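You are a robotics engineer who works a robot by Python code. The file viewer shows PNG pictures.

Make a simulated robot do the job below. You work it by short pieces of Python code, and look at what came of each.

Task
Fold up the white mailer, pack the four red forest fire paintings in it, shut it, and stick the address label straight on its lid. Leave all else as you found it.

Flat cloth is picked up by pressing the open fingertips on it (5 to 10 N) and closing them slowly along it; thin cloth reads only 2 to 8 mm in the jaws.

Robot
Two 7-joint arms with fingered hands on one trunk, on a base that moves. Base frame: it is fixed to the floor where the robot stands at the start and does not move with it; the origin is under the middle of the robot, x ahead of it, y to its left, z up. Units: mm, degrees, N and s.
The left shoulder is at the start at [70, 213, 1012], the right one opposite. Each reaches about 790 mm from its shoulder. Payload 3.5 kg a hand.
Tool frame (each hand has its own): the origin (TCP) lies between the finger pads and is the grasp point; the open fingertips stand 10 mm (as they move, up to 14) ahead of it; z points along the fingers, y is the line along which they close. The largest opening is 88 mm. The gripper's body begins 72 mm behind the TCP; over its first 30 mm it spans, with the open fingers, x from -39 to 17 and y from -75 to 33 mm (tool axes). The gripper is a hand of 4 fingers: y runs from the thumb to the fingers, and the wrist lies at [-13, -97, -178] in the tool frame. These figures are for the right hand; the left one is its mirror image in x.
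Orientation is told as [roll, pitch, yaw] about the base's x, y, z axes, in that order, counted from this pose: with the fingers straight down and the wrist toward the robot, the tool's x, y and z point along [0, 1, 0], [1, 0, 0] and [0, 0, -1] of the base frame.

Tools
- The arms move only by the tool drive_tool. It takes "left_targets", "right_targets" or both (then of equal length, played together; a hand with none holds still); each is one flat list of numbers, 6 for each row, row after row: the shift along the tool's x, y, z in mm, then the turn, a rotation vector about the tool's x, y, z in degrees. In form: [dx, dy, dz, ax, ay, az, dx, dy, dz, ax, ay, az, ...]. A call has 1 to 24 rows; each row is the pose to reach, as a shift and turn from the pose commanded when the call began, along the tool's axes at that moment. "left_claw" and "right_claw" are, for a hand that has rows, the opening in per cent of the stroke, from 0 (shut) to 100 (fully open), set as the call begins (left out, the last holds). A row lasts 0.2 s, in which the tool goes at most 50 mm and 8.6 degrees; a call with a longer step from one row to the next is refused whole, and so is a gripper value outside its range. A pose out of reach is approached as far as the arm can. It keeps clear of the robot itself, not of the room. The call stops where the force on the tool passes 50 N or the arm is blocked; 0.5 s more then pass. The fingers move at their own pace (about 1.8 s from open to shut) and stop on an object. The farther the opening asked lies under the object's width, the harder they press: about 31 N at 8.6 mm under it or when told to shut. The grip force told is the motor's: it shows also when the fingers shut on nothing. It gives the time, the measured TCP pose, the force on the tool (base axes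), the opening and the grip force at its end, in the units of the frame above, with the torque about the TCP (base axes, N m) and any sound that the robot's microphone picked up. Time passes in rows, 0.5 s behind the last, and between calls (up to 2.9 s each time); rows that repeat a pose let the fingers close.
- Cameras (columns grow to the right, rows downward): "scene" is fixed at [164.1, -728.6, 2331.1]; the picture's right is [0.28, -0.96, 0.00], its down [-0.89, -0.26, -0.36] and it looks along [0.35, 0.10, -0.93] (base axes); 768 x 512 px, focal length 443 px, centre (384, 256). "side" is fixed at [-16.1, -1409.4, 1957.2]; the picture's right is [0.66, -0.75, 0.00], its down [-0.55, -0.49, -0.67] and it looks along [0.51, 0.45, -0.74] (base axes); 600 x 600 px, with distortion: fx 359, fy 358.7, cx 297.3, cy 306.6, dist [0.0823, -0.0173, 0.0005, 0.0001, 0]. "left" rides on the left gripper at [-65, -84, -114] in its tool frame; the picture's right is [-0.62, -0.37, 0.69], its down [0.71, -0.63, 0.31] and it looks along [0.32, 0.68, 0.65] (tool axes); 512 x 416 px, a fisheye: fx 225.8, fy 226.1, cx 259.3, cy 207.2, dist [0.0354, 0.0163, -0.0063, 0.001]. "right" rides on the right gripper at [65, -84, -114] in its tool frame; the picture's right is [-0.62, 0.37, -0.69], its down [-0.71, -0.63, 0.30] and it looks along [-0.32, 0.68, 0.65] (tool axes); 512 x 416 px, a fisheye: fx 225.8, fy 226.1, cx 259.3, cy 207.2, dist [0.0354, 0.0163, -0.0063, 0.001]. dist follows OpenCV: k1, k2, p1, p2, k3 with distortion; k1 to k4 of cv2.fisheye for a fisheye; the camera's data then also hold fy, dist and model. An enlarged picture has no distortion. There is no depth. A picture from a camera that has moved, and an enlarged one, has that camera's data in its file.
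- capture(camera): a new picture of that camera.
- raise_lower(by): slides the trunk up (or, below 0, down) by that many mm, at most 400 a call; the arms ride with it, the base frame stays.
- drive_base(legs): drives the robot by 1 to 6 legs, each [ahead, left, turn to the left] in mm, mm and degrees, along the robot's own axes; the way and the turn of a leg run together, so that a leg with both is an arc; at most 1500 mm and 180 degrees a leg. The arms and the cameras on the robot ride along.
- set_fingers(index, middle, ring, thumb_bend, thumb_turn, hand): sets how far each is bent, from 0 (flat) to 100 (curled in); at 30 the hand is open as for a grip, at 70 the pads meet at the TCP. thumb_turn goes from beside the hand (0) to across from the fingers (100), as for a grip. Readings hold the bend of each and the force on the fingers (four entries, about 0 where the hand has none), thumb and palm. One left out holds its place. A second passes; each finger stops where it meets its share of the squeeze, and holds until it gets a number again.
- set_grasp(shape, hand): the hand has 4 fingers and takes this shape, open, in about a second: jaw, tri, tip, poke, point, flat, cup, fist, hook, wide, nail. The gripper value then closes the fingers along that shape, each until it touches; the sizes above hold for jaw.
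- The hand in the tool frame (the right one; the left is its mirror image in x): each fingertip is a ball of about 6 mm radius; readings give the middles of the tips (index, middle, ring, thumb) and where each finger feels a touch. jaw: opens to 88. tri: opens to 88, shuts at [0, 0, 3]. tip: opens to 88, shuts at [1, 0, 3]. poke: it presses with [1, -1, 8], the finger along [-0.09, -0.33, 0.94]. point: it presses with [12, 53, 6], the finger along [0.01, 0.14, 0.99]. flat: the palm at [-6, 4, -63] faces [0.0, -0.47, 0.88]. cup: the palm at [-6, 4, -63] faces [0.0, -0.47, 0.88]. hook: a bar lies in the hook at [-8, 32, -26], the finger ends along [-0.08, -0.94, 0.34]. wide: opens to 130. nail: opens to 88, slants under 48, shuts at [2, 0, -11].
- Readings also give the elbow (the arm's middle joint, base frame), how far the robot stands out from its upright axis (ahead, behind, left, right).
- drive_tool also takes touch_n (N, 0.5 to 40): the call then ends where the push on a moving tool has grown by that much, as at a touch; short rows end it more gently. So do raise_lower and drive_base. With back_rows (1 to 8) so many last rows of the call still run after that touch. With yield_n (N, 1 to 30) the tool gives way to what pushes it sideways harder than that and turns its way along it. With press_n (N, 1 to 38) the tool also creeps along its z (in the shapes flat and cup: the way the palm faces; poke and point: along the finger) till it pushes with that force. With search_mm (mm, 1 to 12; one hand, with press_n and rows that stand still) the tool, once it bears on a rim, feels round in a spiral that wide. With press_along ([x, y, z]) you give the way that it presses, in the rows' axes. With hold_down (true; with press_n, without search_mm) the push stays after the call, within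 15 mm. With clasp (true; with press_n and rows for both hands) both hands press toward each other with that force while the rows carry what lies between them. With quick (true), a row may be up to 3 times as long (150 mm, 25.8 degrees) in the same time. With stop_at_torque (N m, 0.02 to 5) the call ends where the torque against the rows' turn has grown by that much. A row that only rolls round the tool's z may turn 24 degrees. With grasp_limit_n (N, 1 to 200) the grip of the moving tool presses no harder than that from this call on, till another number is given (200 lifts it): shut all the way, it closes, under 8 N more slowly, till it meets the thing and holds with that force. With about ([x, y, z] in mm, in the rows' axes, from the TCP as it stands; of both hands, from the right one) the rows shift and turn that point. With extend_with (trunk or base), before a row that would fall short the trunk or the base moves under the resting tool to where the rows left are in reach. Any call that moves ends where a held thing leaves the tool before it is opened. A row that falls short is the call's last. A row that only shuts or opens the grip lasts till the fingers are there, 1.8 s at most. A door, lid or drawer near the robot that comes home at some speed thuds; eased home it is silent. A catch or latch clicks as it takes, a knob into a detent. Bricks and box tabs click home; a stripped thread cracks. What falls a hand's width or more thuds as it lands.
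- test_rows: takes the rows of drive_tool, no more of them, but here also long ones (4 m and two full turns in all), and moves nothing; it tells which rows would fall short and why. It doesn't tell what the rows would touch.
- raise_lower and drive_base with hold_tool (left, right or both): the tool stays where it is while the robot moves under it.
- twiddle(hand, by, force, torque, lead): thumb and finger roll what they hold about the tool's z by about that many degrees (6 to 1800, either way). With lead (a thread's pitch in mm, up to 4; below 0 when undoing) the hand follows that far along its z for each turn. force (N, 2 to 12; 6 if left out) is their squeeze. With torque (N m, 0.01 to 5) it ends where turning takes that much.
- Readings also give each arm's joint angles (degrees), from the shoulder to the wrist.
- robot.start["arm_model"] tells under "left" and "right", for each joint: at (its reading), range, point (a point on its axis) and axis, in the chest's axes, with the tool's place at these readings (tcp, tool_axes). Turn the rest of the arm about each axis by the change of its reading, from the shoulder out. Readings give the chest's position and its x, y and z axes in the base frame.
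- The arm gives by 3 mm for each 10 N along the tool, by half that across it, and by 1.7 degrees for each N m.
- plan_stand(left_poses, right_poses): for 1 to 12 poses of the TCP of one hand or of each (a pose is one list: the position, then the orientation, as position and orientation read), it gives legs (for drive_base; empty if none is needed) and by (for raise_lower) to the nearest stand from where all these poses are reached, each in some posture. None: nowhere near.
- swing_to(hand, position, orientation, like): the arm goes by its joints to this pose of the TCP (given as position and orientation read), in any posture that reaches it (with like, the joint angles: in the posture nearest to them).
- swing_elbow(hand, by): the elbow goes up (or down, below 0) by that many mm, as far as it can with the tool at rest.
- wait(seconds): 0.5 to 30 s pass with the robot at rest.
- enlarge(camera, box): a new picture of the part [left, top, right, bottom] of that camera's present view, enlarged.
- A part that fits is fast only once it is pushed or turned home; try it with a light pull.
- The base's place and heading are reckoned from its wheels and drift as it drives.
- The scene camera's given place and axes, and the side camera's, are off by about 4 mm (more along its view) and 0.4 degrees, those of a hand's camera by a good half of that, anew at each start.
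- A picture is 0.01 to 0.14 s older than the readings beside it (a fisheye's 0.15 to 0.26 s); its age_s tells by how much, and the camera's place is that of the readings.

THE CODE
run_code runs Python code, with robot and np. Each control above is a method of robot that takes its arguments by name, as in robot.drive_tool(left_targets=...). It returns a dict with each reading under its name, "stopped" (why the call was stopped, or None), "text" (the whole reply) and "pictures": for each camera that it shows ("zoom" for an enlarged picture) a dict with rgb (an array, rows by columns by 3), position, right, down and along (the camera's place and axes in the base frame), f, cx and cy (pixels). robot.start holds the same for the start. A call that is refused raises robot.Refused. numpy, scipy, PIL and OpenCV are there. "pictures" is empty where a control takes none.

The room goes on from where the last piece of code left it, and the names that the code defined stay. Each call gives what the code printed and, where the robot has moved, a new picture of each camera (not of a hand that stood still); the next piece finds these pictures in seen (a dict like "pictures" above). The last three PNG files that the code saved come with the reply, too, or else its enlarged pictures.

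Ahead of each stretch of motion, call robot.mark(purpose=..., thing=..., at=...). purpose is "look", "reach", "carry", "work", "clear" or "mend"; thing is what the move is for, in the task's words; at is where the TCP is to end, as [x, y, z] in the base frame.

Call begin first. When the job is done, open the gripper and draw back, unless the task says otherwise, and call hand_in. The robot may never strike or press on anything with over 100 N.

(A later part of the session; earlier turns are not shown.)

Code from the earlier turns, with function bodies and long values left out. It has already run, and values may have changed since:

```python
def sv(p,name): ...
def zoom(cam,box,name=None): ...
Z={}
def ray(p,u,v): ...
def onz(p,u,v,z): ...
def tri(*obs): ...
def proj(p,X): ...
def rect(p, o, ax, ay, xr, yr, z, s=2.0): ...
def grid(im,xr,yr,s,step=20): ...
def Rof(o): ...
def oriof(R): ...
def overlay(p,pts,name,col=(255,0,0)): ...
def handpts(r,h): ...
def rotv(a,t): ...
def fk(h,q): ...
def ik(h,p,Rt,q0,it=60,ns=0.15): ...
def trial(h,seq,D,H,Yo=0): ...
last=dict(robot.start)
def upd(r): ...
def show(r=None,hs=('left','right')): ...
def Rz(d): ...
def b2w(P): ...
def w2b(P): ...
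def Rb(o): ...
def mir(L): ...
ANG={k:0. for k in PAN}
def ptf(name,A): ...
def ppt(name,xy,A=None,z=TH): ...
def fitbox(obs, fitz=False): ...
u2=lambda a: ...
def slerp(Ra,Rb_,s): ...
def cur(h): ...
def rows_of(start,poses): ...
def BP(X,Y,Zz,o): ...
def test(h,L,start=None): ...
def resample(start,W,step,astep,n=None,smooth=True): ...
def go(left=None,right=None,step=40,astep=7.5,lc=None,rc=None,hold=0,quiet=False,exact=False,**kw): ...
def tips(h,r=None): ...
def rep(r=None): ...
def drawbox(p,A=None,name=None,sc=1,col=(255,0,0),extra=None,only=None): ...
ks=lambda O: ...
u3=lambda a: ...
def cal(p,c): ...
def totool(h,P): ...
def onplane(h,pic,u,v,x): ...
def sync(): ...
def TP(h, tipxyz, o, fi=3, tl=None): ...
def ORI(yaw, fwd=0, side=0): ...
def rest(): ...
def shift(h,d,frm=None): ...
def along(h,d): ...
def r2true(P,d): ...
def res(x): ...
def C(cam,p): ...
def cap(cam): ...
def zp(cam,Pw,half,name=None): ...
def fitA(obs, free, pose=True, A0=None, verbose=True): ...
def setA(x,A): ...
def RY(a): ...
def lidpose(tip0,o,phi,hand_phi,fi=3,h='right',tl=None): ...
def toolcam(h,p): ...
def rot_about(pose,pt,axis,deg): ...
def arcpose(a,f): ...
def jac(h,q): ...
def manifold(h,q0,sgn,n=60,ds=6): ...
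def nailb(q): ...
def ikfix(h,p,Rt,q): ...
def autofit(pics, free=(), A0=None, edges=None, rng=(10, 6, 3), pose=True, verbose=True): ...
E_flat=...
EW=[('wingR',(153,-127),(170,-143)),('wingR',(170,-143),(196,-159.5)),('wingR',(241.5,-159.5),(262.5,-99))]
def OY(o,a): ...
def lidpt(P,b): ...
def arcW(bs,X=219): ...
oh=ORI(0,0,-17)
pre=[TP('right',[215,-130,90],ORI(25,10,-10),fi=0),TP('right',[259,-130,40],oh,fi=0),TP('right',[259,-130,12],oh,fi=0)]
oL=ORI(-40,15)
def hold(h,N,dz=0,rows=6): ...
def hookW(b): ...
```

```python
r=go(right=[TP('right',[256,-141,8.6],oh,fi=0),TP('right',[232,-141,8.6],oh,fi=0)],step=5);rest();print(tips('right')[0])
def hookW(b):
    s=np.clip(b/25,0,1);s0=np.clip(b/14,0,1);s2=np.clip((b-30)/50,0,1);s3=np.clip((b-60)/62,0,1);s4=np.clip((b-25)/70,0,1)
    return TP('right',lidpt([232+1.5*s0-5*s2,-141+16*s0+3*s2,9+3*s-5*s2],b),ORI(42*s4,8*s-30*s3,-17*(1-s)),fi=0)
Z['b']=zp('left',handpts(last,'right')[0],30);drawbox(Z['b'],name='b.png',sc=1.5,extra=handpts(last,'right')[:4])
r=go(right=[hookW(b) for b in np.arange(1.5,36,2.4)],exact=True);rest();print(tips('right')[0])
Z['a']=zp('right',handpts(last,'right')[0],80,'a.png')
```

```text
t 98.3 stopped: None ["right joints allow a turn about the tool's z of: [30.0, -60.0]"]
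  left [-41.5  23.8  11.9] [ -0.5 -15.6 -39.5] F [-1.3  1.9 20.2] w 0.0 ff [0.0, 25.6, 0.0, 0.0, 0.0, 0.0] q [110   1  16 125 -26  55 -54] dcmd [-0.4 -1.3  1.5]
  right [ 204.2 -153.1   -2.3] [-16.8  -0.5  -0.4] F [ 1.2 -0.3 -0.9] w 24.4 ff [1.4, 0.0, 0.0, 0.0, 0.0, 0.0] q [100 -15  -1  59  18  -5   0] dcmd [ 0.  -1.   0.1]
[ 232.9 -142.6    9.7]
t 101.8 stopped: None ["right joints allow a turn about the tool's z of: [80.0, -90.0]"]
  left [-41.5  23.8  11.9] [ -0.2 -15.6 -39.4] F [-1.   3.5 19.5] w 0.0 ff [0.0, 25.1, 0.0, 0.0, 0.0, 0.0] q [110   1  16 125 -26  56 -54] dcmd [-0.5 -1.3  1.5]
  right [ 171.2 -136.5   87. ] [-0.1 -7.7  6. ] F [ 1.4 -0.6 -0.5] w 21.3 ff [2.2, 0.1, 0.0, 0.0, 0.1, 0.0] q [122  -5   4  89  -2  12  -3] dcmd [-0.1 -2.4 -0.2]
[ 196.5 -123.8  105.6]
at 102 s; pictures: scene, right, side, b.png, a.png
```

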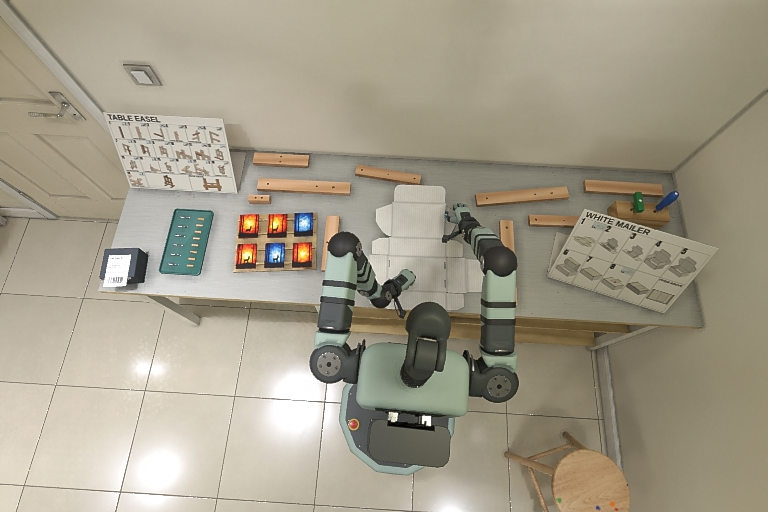

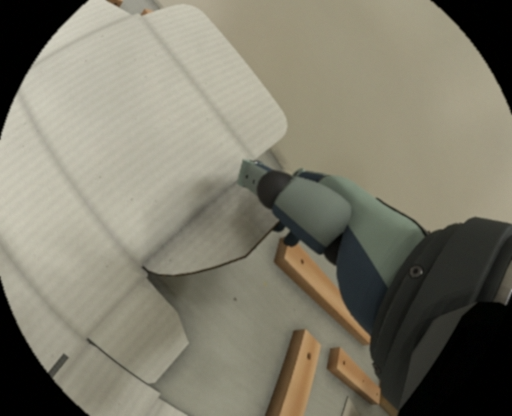

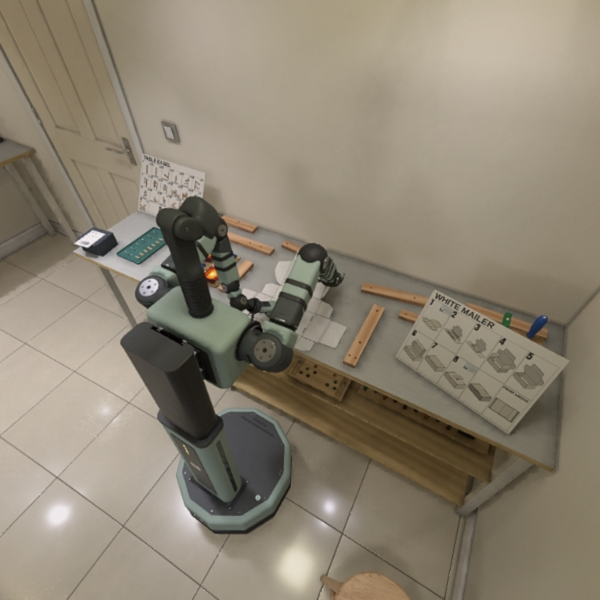

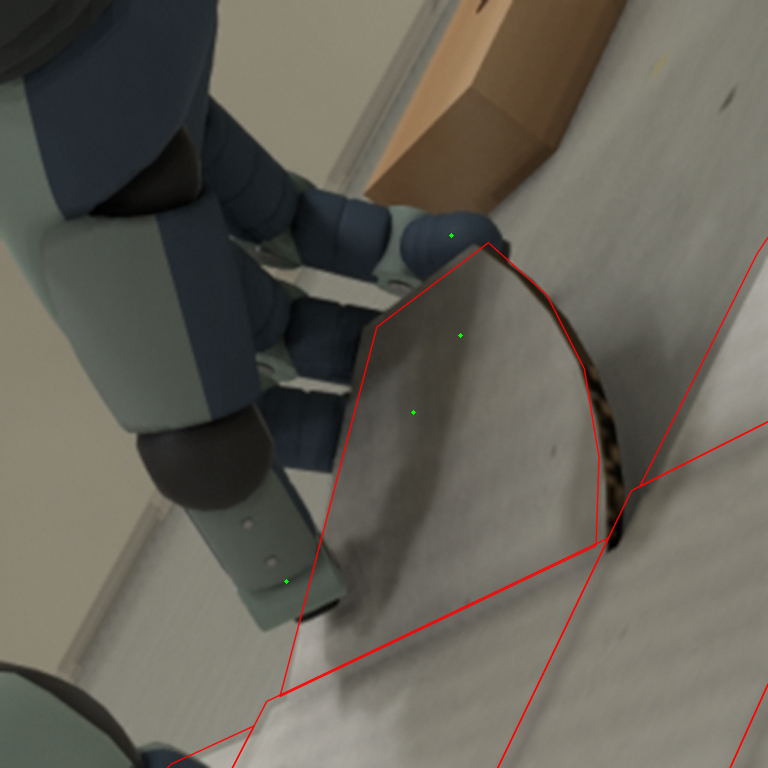

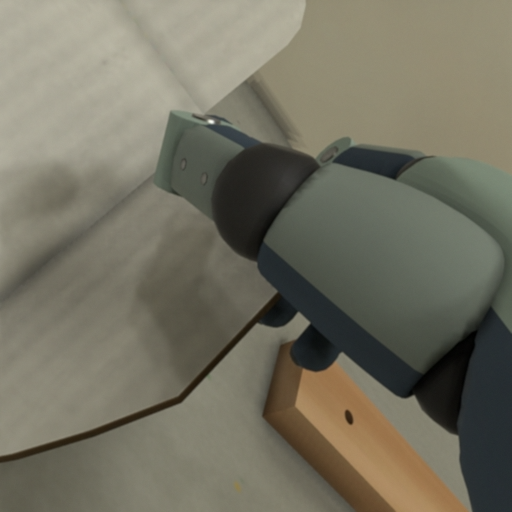

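```python
Z['s']=zp('scene',b2w([100,0,40]),66);Z['r']=cap('right');Z['l']=cap('left')
ANG.update(back=25,lid=12,wingR=40)
drawbox(Z['s'],name='a.png',sc=2,extra=handpts(last,'right')[:4]);drawbox(Z['r'],name='b.png',sc=2,extra=handpts(last,'right')[:4]);drawbox(Z['l'],name='c.png',sc=2,extra=handpts(last,'right')[:4])
```

```text
at 102 s; pictures: a.png, b.png, c.png
```

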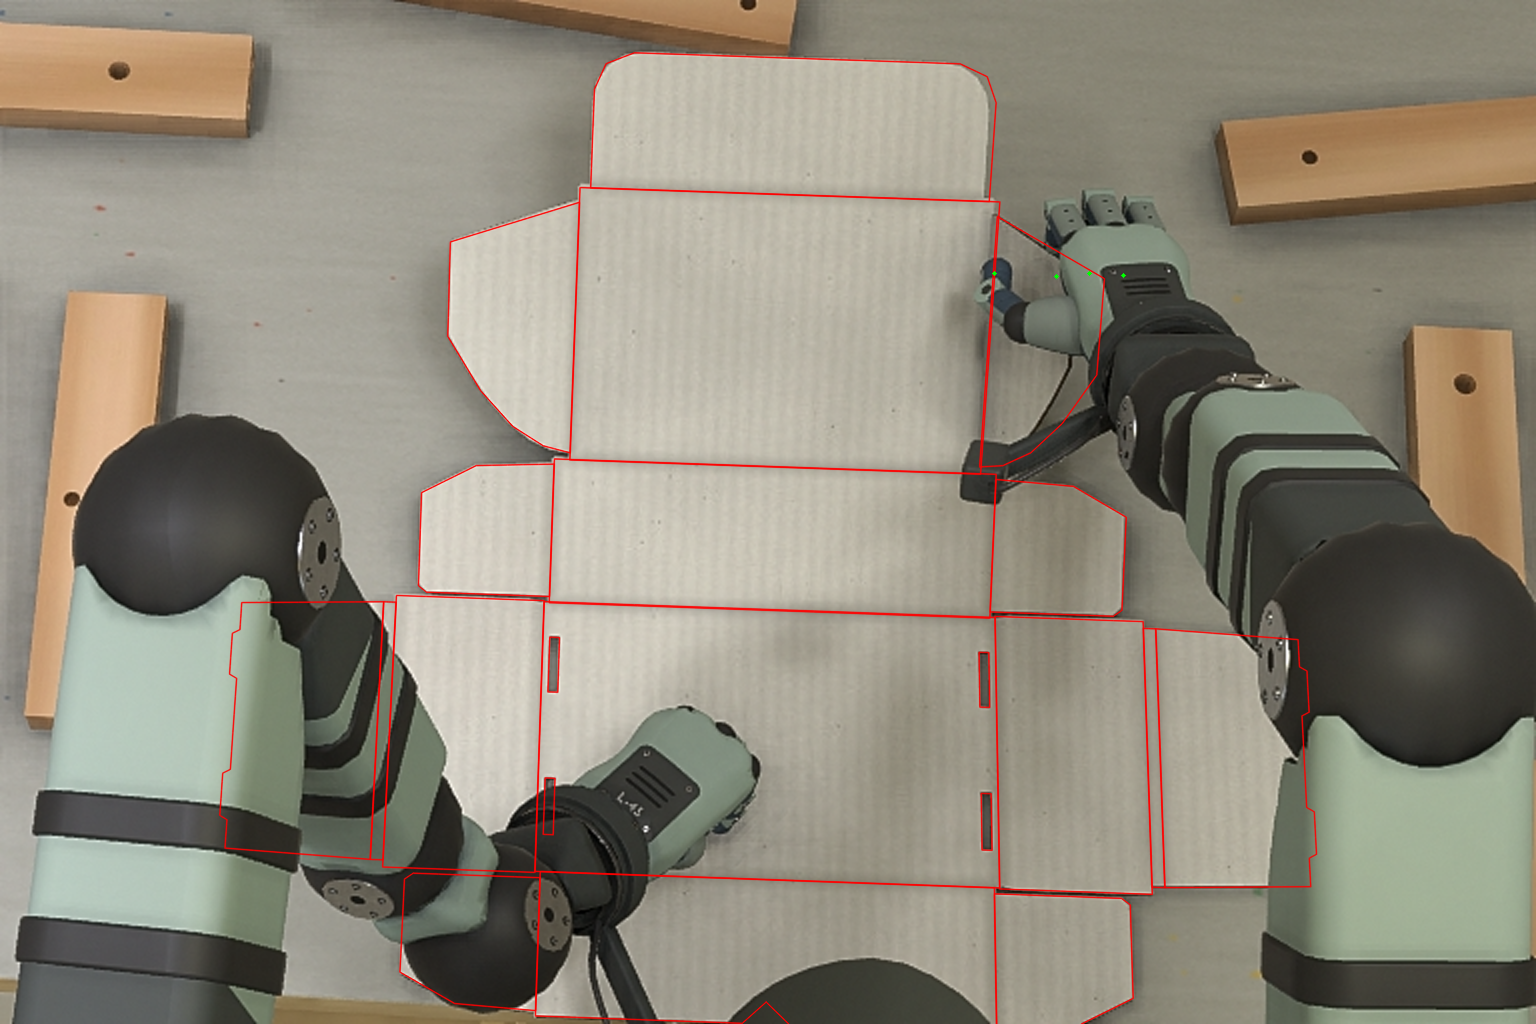

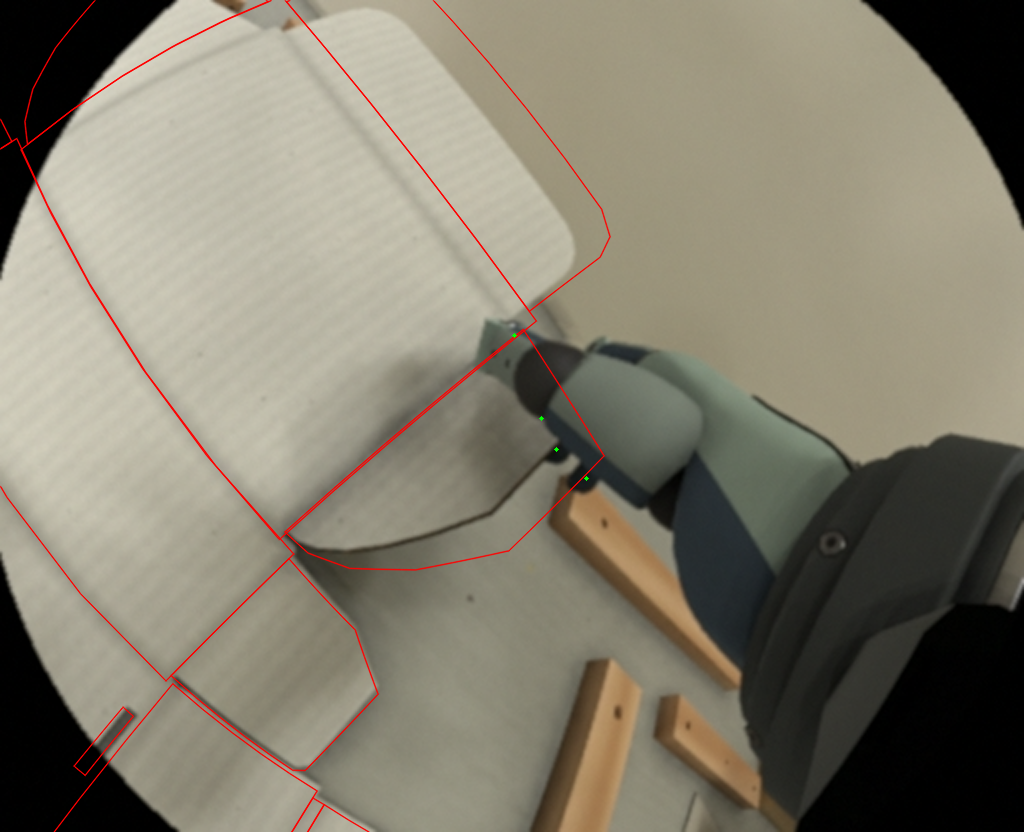

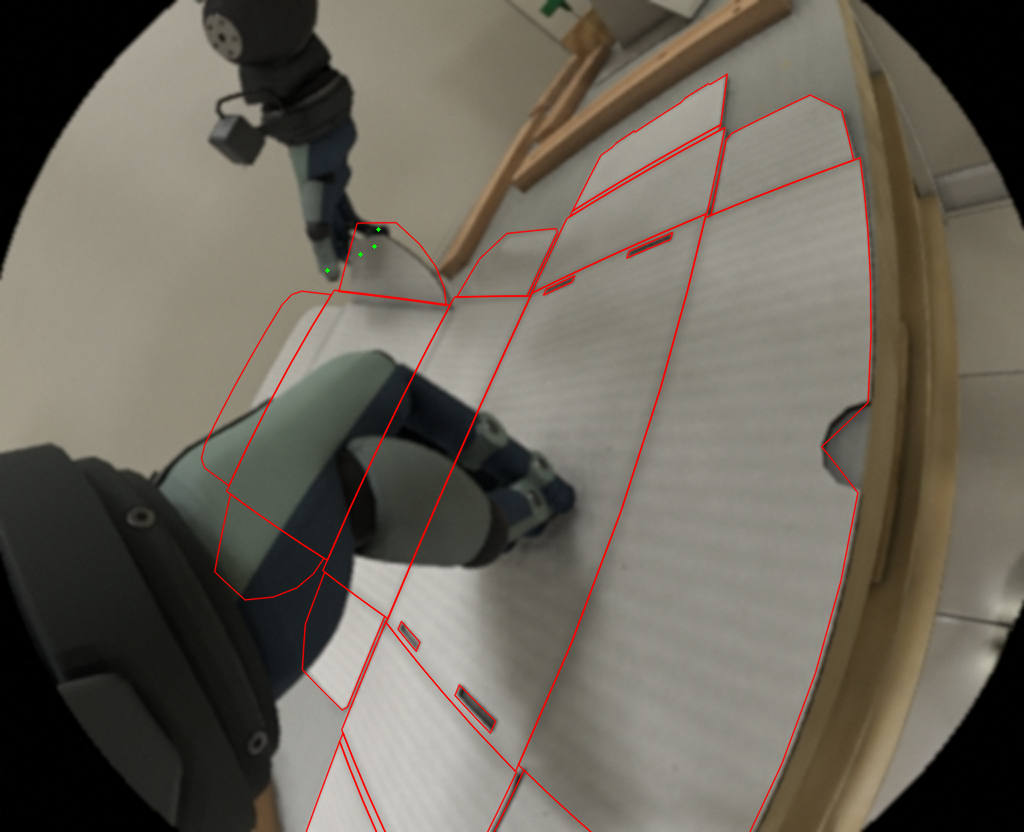

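```python
def pick(p,L,sc=2): return [(p,(u+.5)/sc-.5,(v+.5)/sc-.5,pn,xy) for u,v,pn,xy in L]
ob=pick(Z['r'],[(492,512,'wingR',(196,-159.5)),(378,693,'beR',(119,-170)),(283,28,'lid',(269.5,99))])+pick(Z['l'],[(385,236,'wingR',(196,-159.5)),(337,303,'lid',(269.5,-99)),(447,307,'lid',(139,-99))])+pick(Z['s'],[(1071,362,'wingR',(196,-159.5)),(580,185,'lid',(269.5,99)),(449,241,'wingL',(241.5,159.5)),(1125,517,'beR',(119,-170))])
x,A=fitA(ob,['back','lid','wingR'],pose=False);ANG.update(A)
print(tips('right'))
R_,t_=ptf('wingR',ANG);print('tips in wing flat frame',(tips('right')-t_)@R_)
```

```text
pose [ 712.5 -724.5   13.6] angles {'back': 22.2, 'lid': 7.5, 'wingR': 55.3} 
res [ 1.4  0.1 -0.9 -0.8 -2.4 -0.7 -1.  -1.9  9.8 -0.2  2.8  0.2  0.   0.2 -0.3 -0.4  0.9 -1.1 -0.1 -0.2]
[[ 196.5 -123.8  105.6]
 [ 201.6 -139.9   99.5]
 [ 198.5 -154.6  104.7]
 [ 188.8  -92.7  121.2]]
tips in wing flat frame [[ 231.9 -141.9   -0.2]
 [ 233.3 -144.6  -17.9]
 [ 233.2 -158.   -26.5]
 [ 232.9 -138.4   35.2]]
at 102 s; pictures: none, as the robot has not moved
```

```python
def hookW(b):
    s2=np.clip((b-35)/50,0,1);s3=np.clip((b-60)/62,0,1);s4=np.clip((b-25)/70,0,1)
    return TP('right',lidpt([232.5-7*s2,-124.5-2*s2,11.5],b),ORI(42*s4,8-30*s3,0),fi=0)
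test('right',[hookW(b) for b in range(40,136,8)])
r=go(right=[hookW(b) for b in np.arange(38,108,3.0)],exact=True);rest();print(tips('right')[0])
ANG.update(back=95,lid=10,wingR=50)
Z['s']=zp('scene',b2w([60,0,60]),66);Z['r']=cap('right');Z['l']=cap('left')
drawbox(Z['s'],name='a.png',sc=2,extra=handpts(last,'right')[:4]);drawbox(Z['r'],name='b.png',sc=2,extra=handpts(last,'right')[:4]);drawbox(Z['l'],name='c.png',sc=2,extra=handpts(last,'right')[:4])
```

```text
right every row is in reach
t 107.0 stopped: None ["right joints allow a turn about the tool's z of: [30.0, -180.0]"]
  left [-41.5  23.7  12. ] [ -0.2 -15.6 -39.4] F [-0.3  1.8 20.3] w 0.0 ff [0.0, 25.4, 0.0, 0.0, 0.0, 0.0] q [110   1  16 125 -25  56 -54] dcmd [-0.5 -1.3  1.6]
  right [  -8.5 -156.1  140.2] [-0.3 14.8 42.4] F [ 0.2 -0.7  1.4] w 21.3 ff [0.0, 0.1, 0.0, 0.0, 0.0, 0.0] q [145  -4  -7 115 -24 -13 -39] dcmd [-0.6 -3.7 -3. ]
[  10.  -127.4  147.6]
at 107 s; pictures: scene, right, side, a.png, b.png, c.png
```

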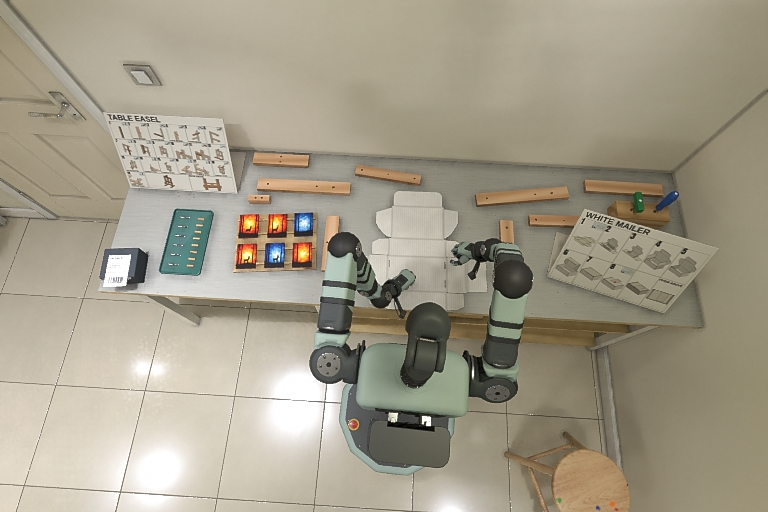

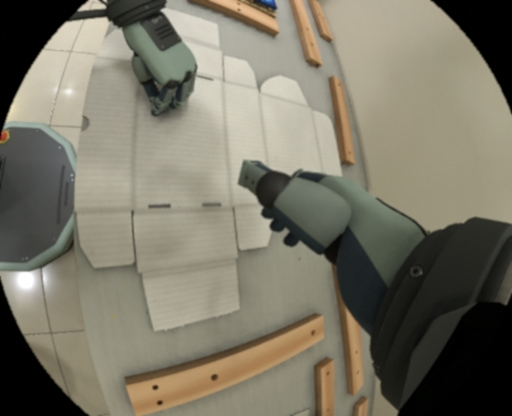

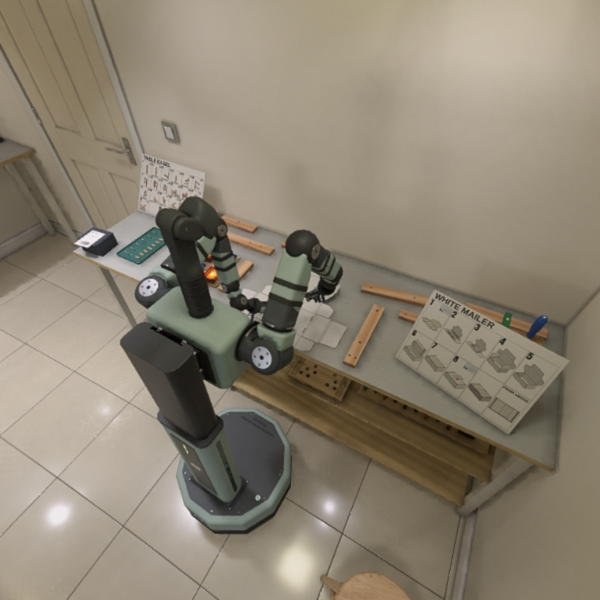

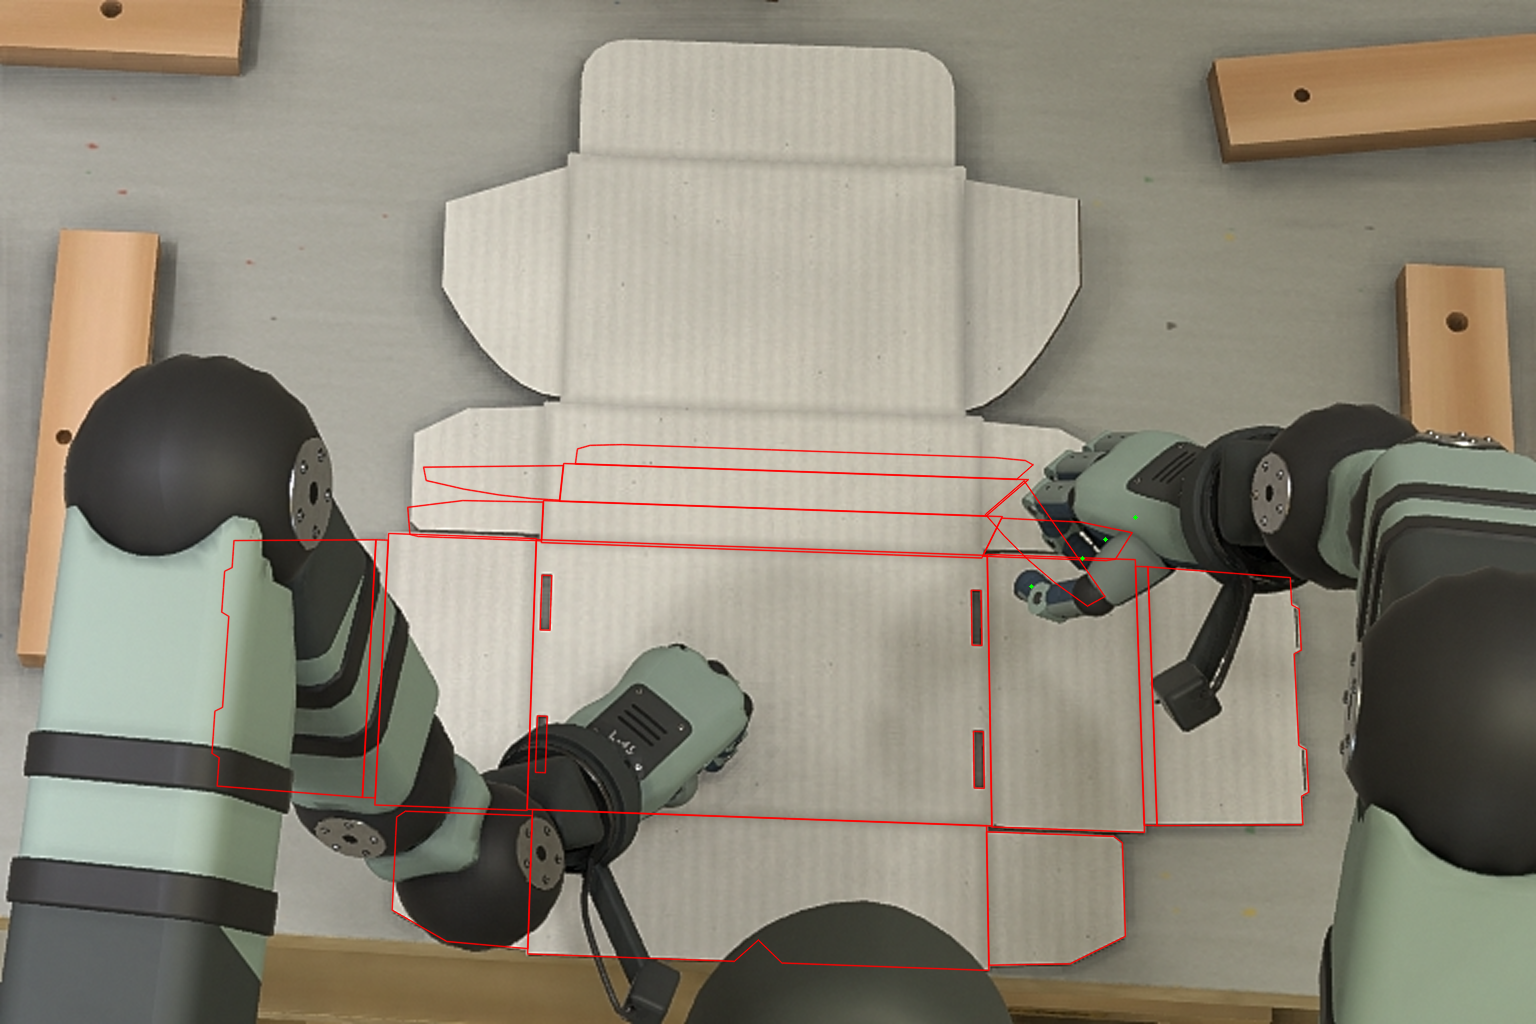

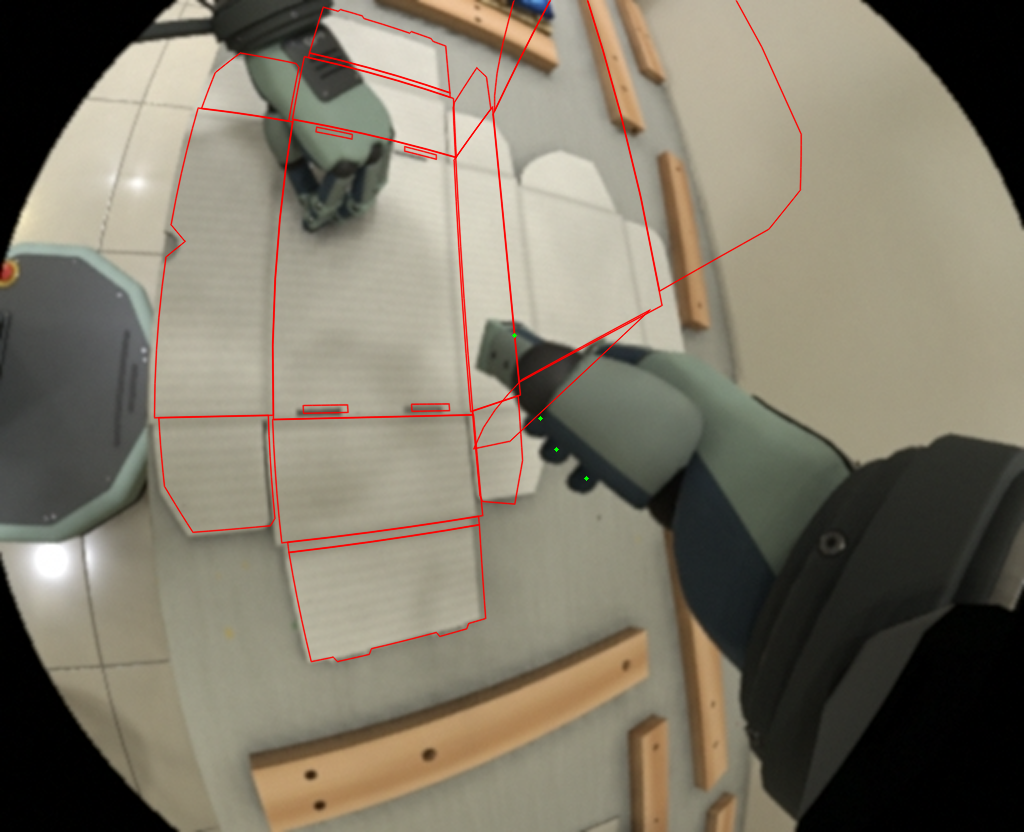

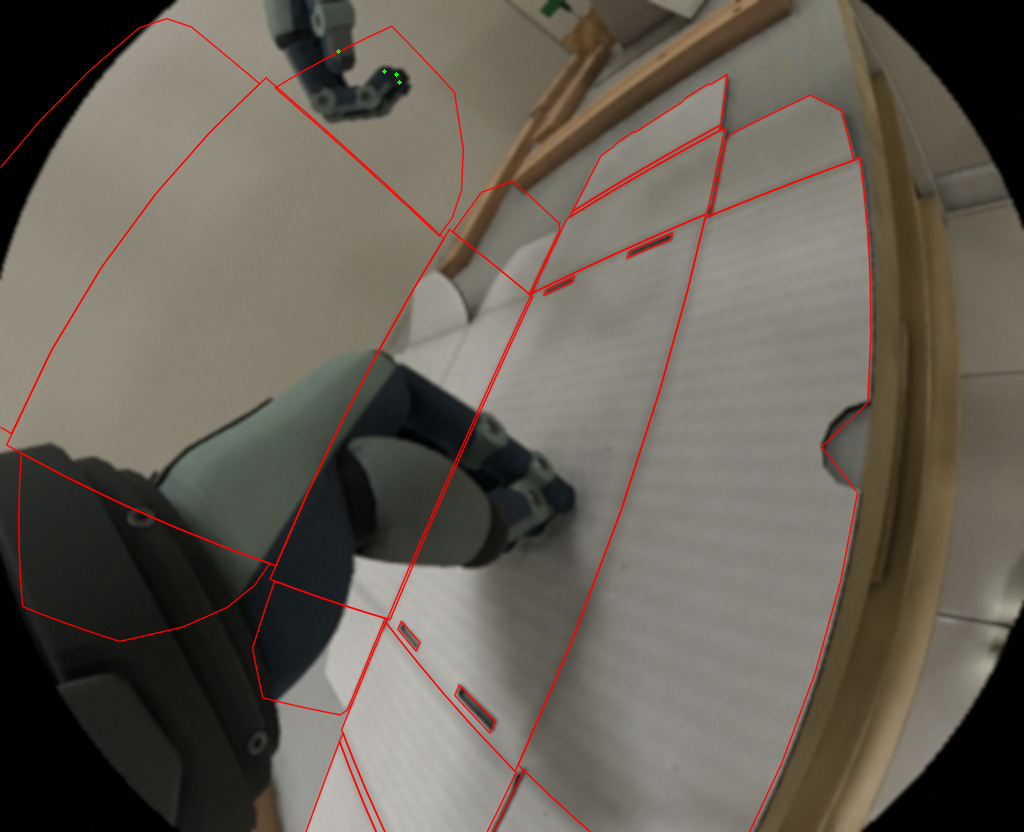

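```python
ANG.update(back=3,lid=-3,wingR=35)
ob=pick(Z['s'],[(1079,199,'wingR',(241.5,-159.5)),(1081,287,'wingR',(196,-159.5)),(965,167,'lid',(269.5,-99)),(569,153,'lid',(269.5,99)),(446,202,'wingL',(241.5,159.5)),(442,286,'wingL',(196,159.5)),(415,433,'beL',(119,170))])+pick(Z['l'],[(434,271,'wingR',(196,-159.5)),(470,323,'lid',(139,-99))])
x,A=fitA(ob,['back','lid','wingR'],pose=False);ANG.update(A)
x,A=autofit([Z['s']],free=['back','lid','wingR','tuck'],edges=E_flat[:5]+EW+[('beL',(74,170),(119,170)),('beL',(133,144),(135,110)),('beL',(119,170),(133,144)),('lid',(269.5,99),(269.5,94))],pose=False,rng=(4,2));ANG.update(A)
drawbox(Z['s'],name='a.png',sc=2)
Z['b']=zp('left',b2w([200,-110,20]),35);drawbox(Z['b'],name='b.png',sc=1.5)
Z['c']=zp('side',b2w([230,-110,20]),28);drawbox(Z['c'],name='c.png',sc=1.5)
```

```text
pose [ 712.5 -724.5   13.6] angles {'back': 5.5, 'lid': -0.7, 'wingR': 31.3} 
res [-0.2 -0.1 -0.6 -0.4  0.1  0.1  0.   0.2 -0.  -0.3  0.1  0.5 -0.3  0.7  0.7 -1.4 -0.5  0.4]
pose [ 712.5 -724.5   13.6] {'back': 6.4, 'lid': -1.8, 'wingR': 32.6, 'tuck': -1.3} inliers 1.0
at 107 s; pictures: a.png, b.png, c.png
```

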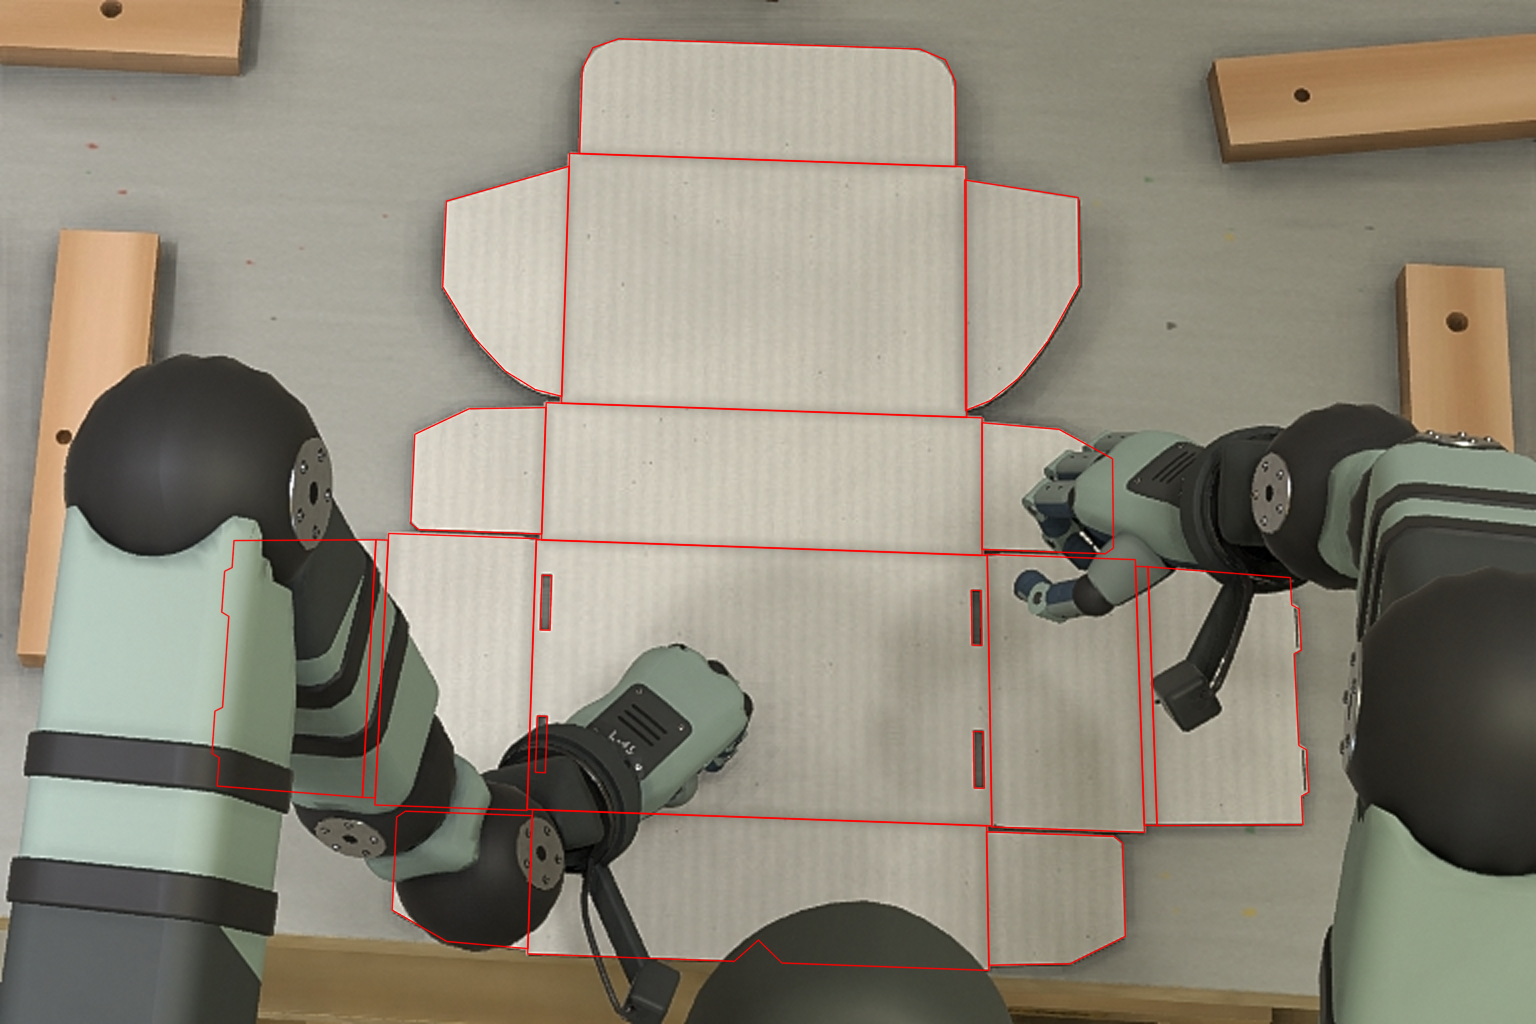

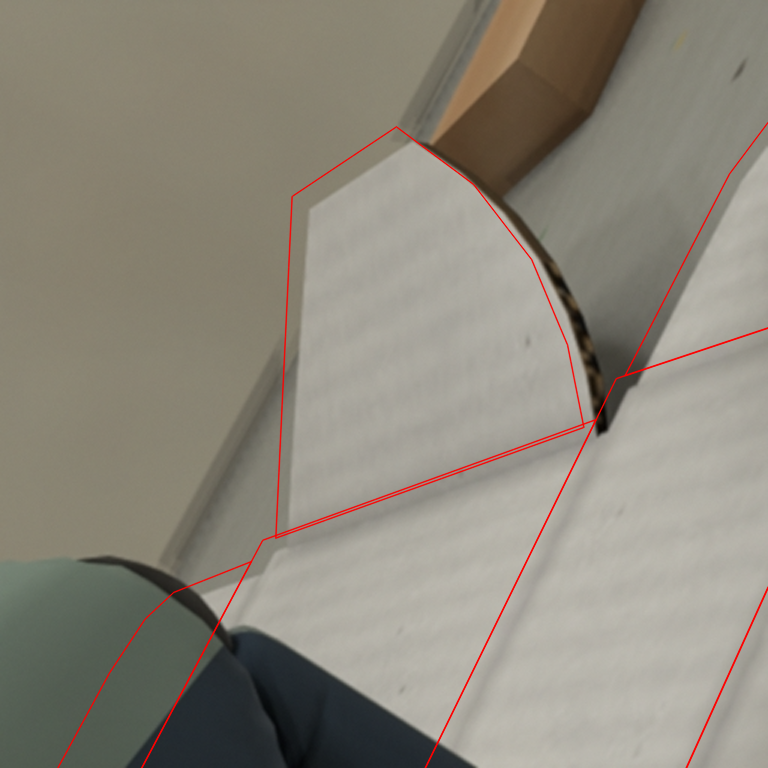

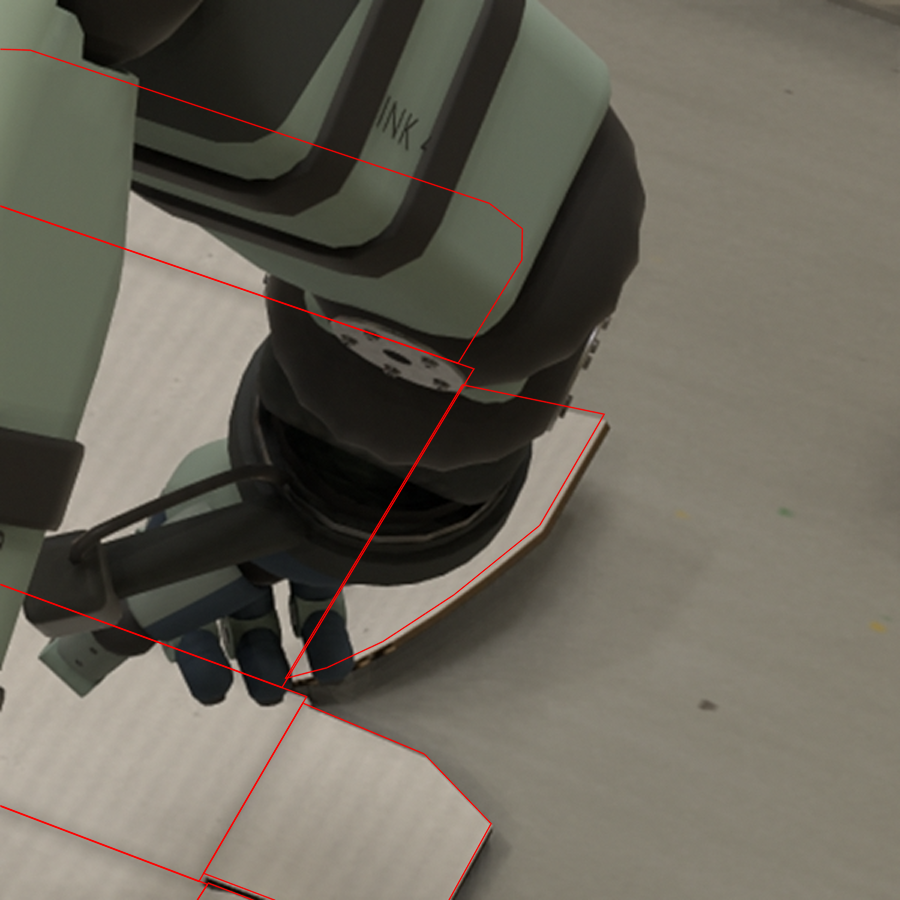

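```python
ANG.update(back=5.6,lid=-1,wingR=32,tuck=-1)
oh=ORI(0,0,0)
pre=[TP('right',[150,-125,130],ORI(15,5),fi=0),TP('right',[271,-113,70],oh,fi=0),TP('right',[271,-113,19],oh,fi=0)]
def hookW(b):
    s=np.clip((b-8)/40,0,1);s2=np.clip((b-25)/40,0,1)
    return TP('right',lidpt([240-5*s2,-113,4],b),ORI(16*s,14*s,4*s),fi=0)
test('right',pre+[TP('right',[271,-113,14],oh,fi=0)]+[hookW(b) for b in range(4,100,8)])
robot.mark(purpose='mend',thing='white mailer',at=hookW(4)[0].tolist())
r=go(right=pre);rest();print(tips('right'))
Z['b']=zp('left',handpts(last,'right')[0],30);drawbox(Z['b'],name='b.png',sc=1.5,extra=handpts(last,'right')[:4])
Z['a']=zp('right',handpts(last,'right')[0],60);drawbox(Z['a'],name='a.png',sc=1.5,extra=handpts(last,'right')[:4])
```

```text
right every row is in reach
t 109.4 stopped: None ["right joints allow a turn about the tool's z of: [30.0, -30.0]"]
  left [-41.5  23.7  12. ] [ -0.2 -15.6 -39.4] F [ 1.2  1.2 19.4] w 0.0 ff [0.0, 25.3, 0.0, 0.1, 0.0, 0.0] q [110   1  16 125 -26  56 -54] dcmd [-0.5 -1.3  1.6]
  right [ 243.2 -120.8    5.4] [ 0.1 -0.1  0. ] F [0.4 0.2 0.3] w 21.3 ff [0.0, 0.1, 0.0, 0.0, 0.0, 0.0] q [ 94  -9   1  42   4 -15   3] dcmd [ 0.4 -0.9  0.4]
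[[ 272.7 -112.4   18.6]
 [ 275.7 -129.1   11.8]
 [ 271.8 -143.4   17.5]
 [ 270.6  -81.    34.7]]
at 109 s; pictures: scene, right, side, b.png, a.png
```

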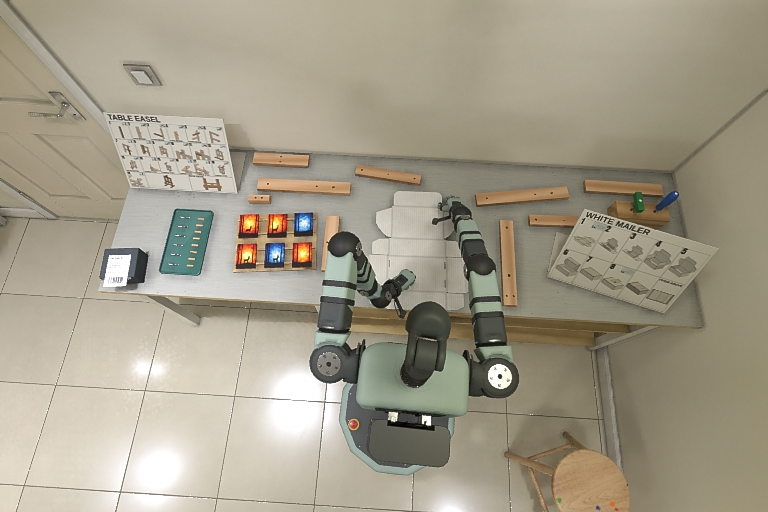

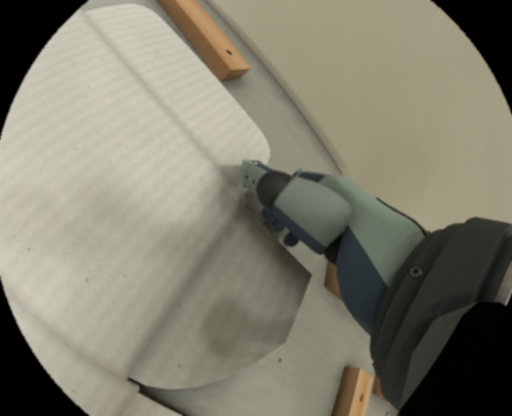

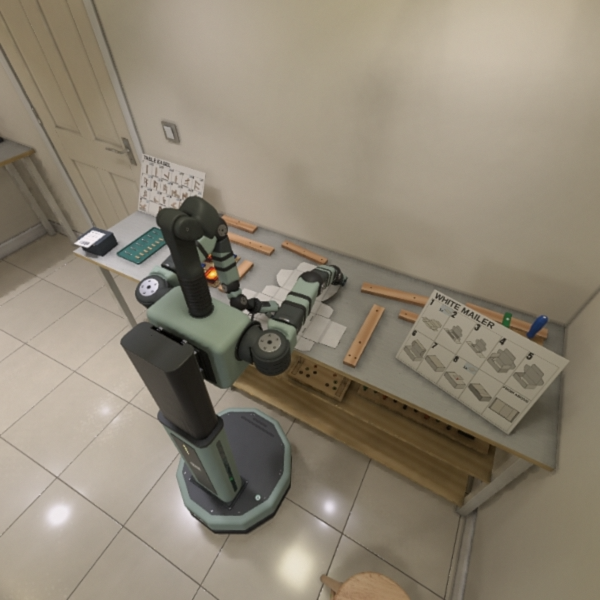

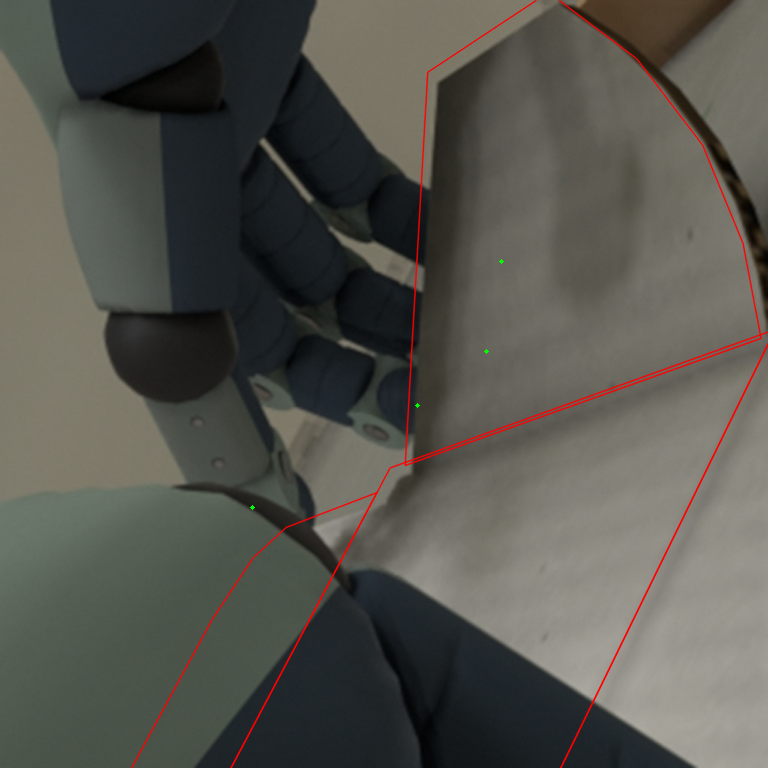

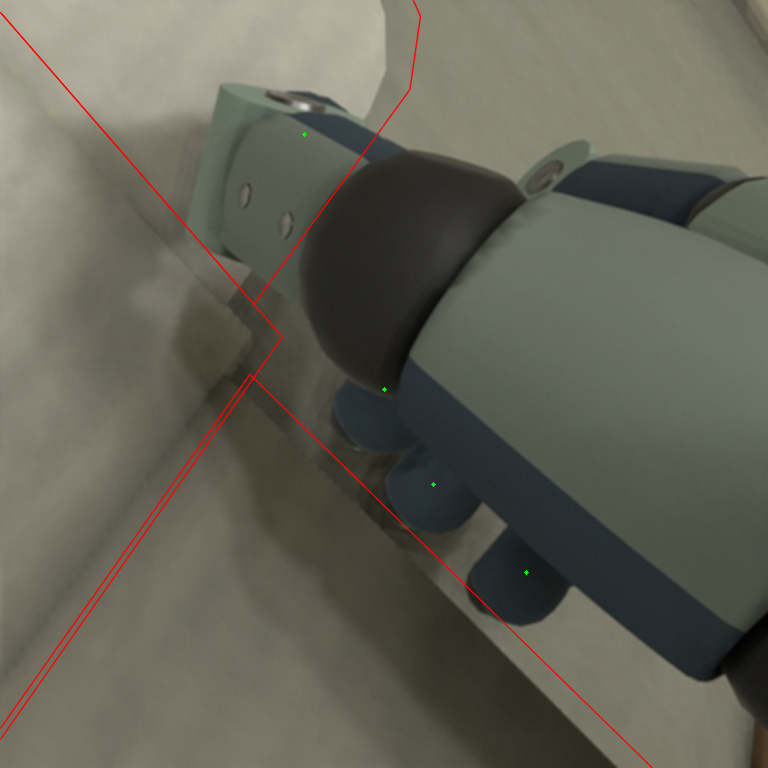

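```python
robot.mark(purpose='work',thing='white mailer',at=hookW(85)[0].tolist())
def hookW(b):
    s=np.clip((b-8)/40,0,1);s2=np.clip((b-20)/40,0,1)
    return TP('right',lidpt([239-5*s2,-114,4],b),ORI(16*s,14*s,4*s),fi=0)
r=go(right=[TP('right',[266,-114,14.6],oh,fi=0),TP('right',[239,-114,14.6],oh,fi=0)],step=6);rest();print(tips('right')[0])
r=go(right=[hookW(b) for b in np.linspace(5,42,22)],exact=True);rest();print(tips('right')[0])
ANG.update(back=34,lid=8,wingR=38)
Z['r']=cap('right');Z['l']=cap('left')
drawbox(Z['r'],name='b.png',sc=2,extra=handpts(last,'right')[:4]);drawbox(Z['l'],name='c.png',sc=2,extra=handpts(last,'right')[:4])
```

```text
t 110.8 stopped: None ["right joints allow a turn about the tool's z of: [50.0, -50.0]"]
  left [-41.5  23.6  11.9] [ -0.2 -15.6 -39.4] F [ 0.4  1.6 19.7] w 0.0 ff [0.0, 25.6, 0.1, 0.0, 0.1, 0.0] q [110   1  16 125 -26  56 -54] dcmd [-0.4 -1.4  1.5]
  right [ 211.2 -125.2    1.1] [-0.2 -0.4 -0.3] F [-0.2 -0.9  0.2] w 21.3 ff [0.7, 0.0, 0.0, 0.0, 0.0, 0.0] q [102  -9   2  60   4  -4   4] dcmd [ 0.4 -4.3  0.5]
[ 238.7 -116.5   16.8]
t 115.7 stopped: None ["right joints allow a turn about the tool's z of: [100.0, -70.0]"]
  left [-41.4  23.6  11.9] [ -0.2 -15.6 -39.4] F [-1.1  1.5 20.4] w 0.0 ff [0.1, 25.3, 0.0, 0.1, 0.0, 0.1] q [110   1  16 125 -26  56 -54] dcmd [-0.4 -1.4  1.5]
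  right [ 167.6 -126.4   95. ] [  3.2 -11.8  13.1] F [ 2.2 -1.  -0.5] w 21.8 ff [3.0, 0.0, 0.0, 0.0, 0.1, 0.1] q [122  -2   0  91 -15  16 -11] dcmd [-0.7 -0.7 -1.5]
[ 191.1 -114.6  115.5]
at 116 s; pictures: scene, right, side, b.png, c.png
```

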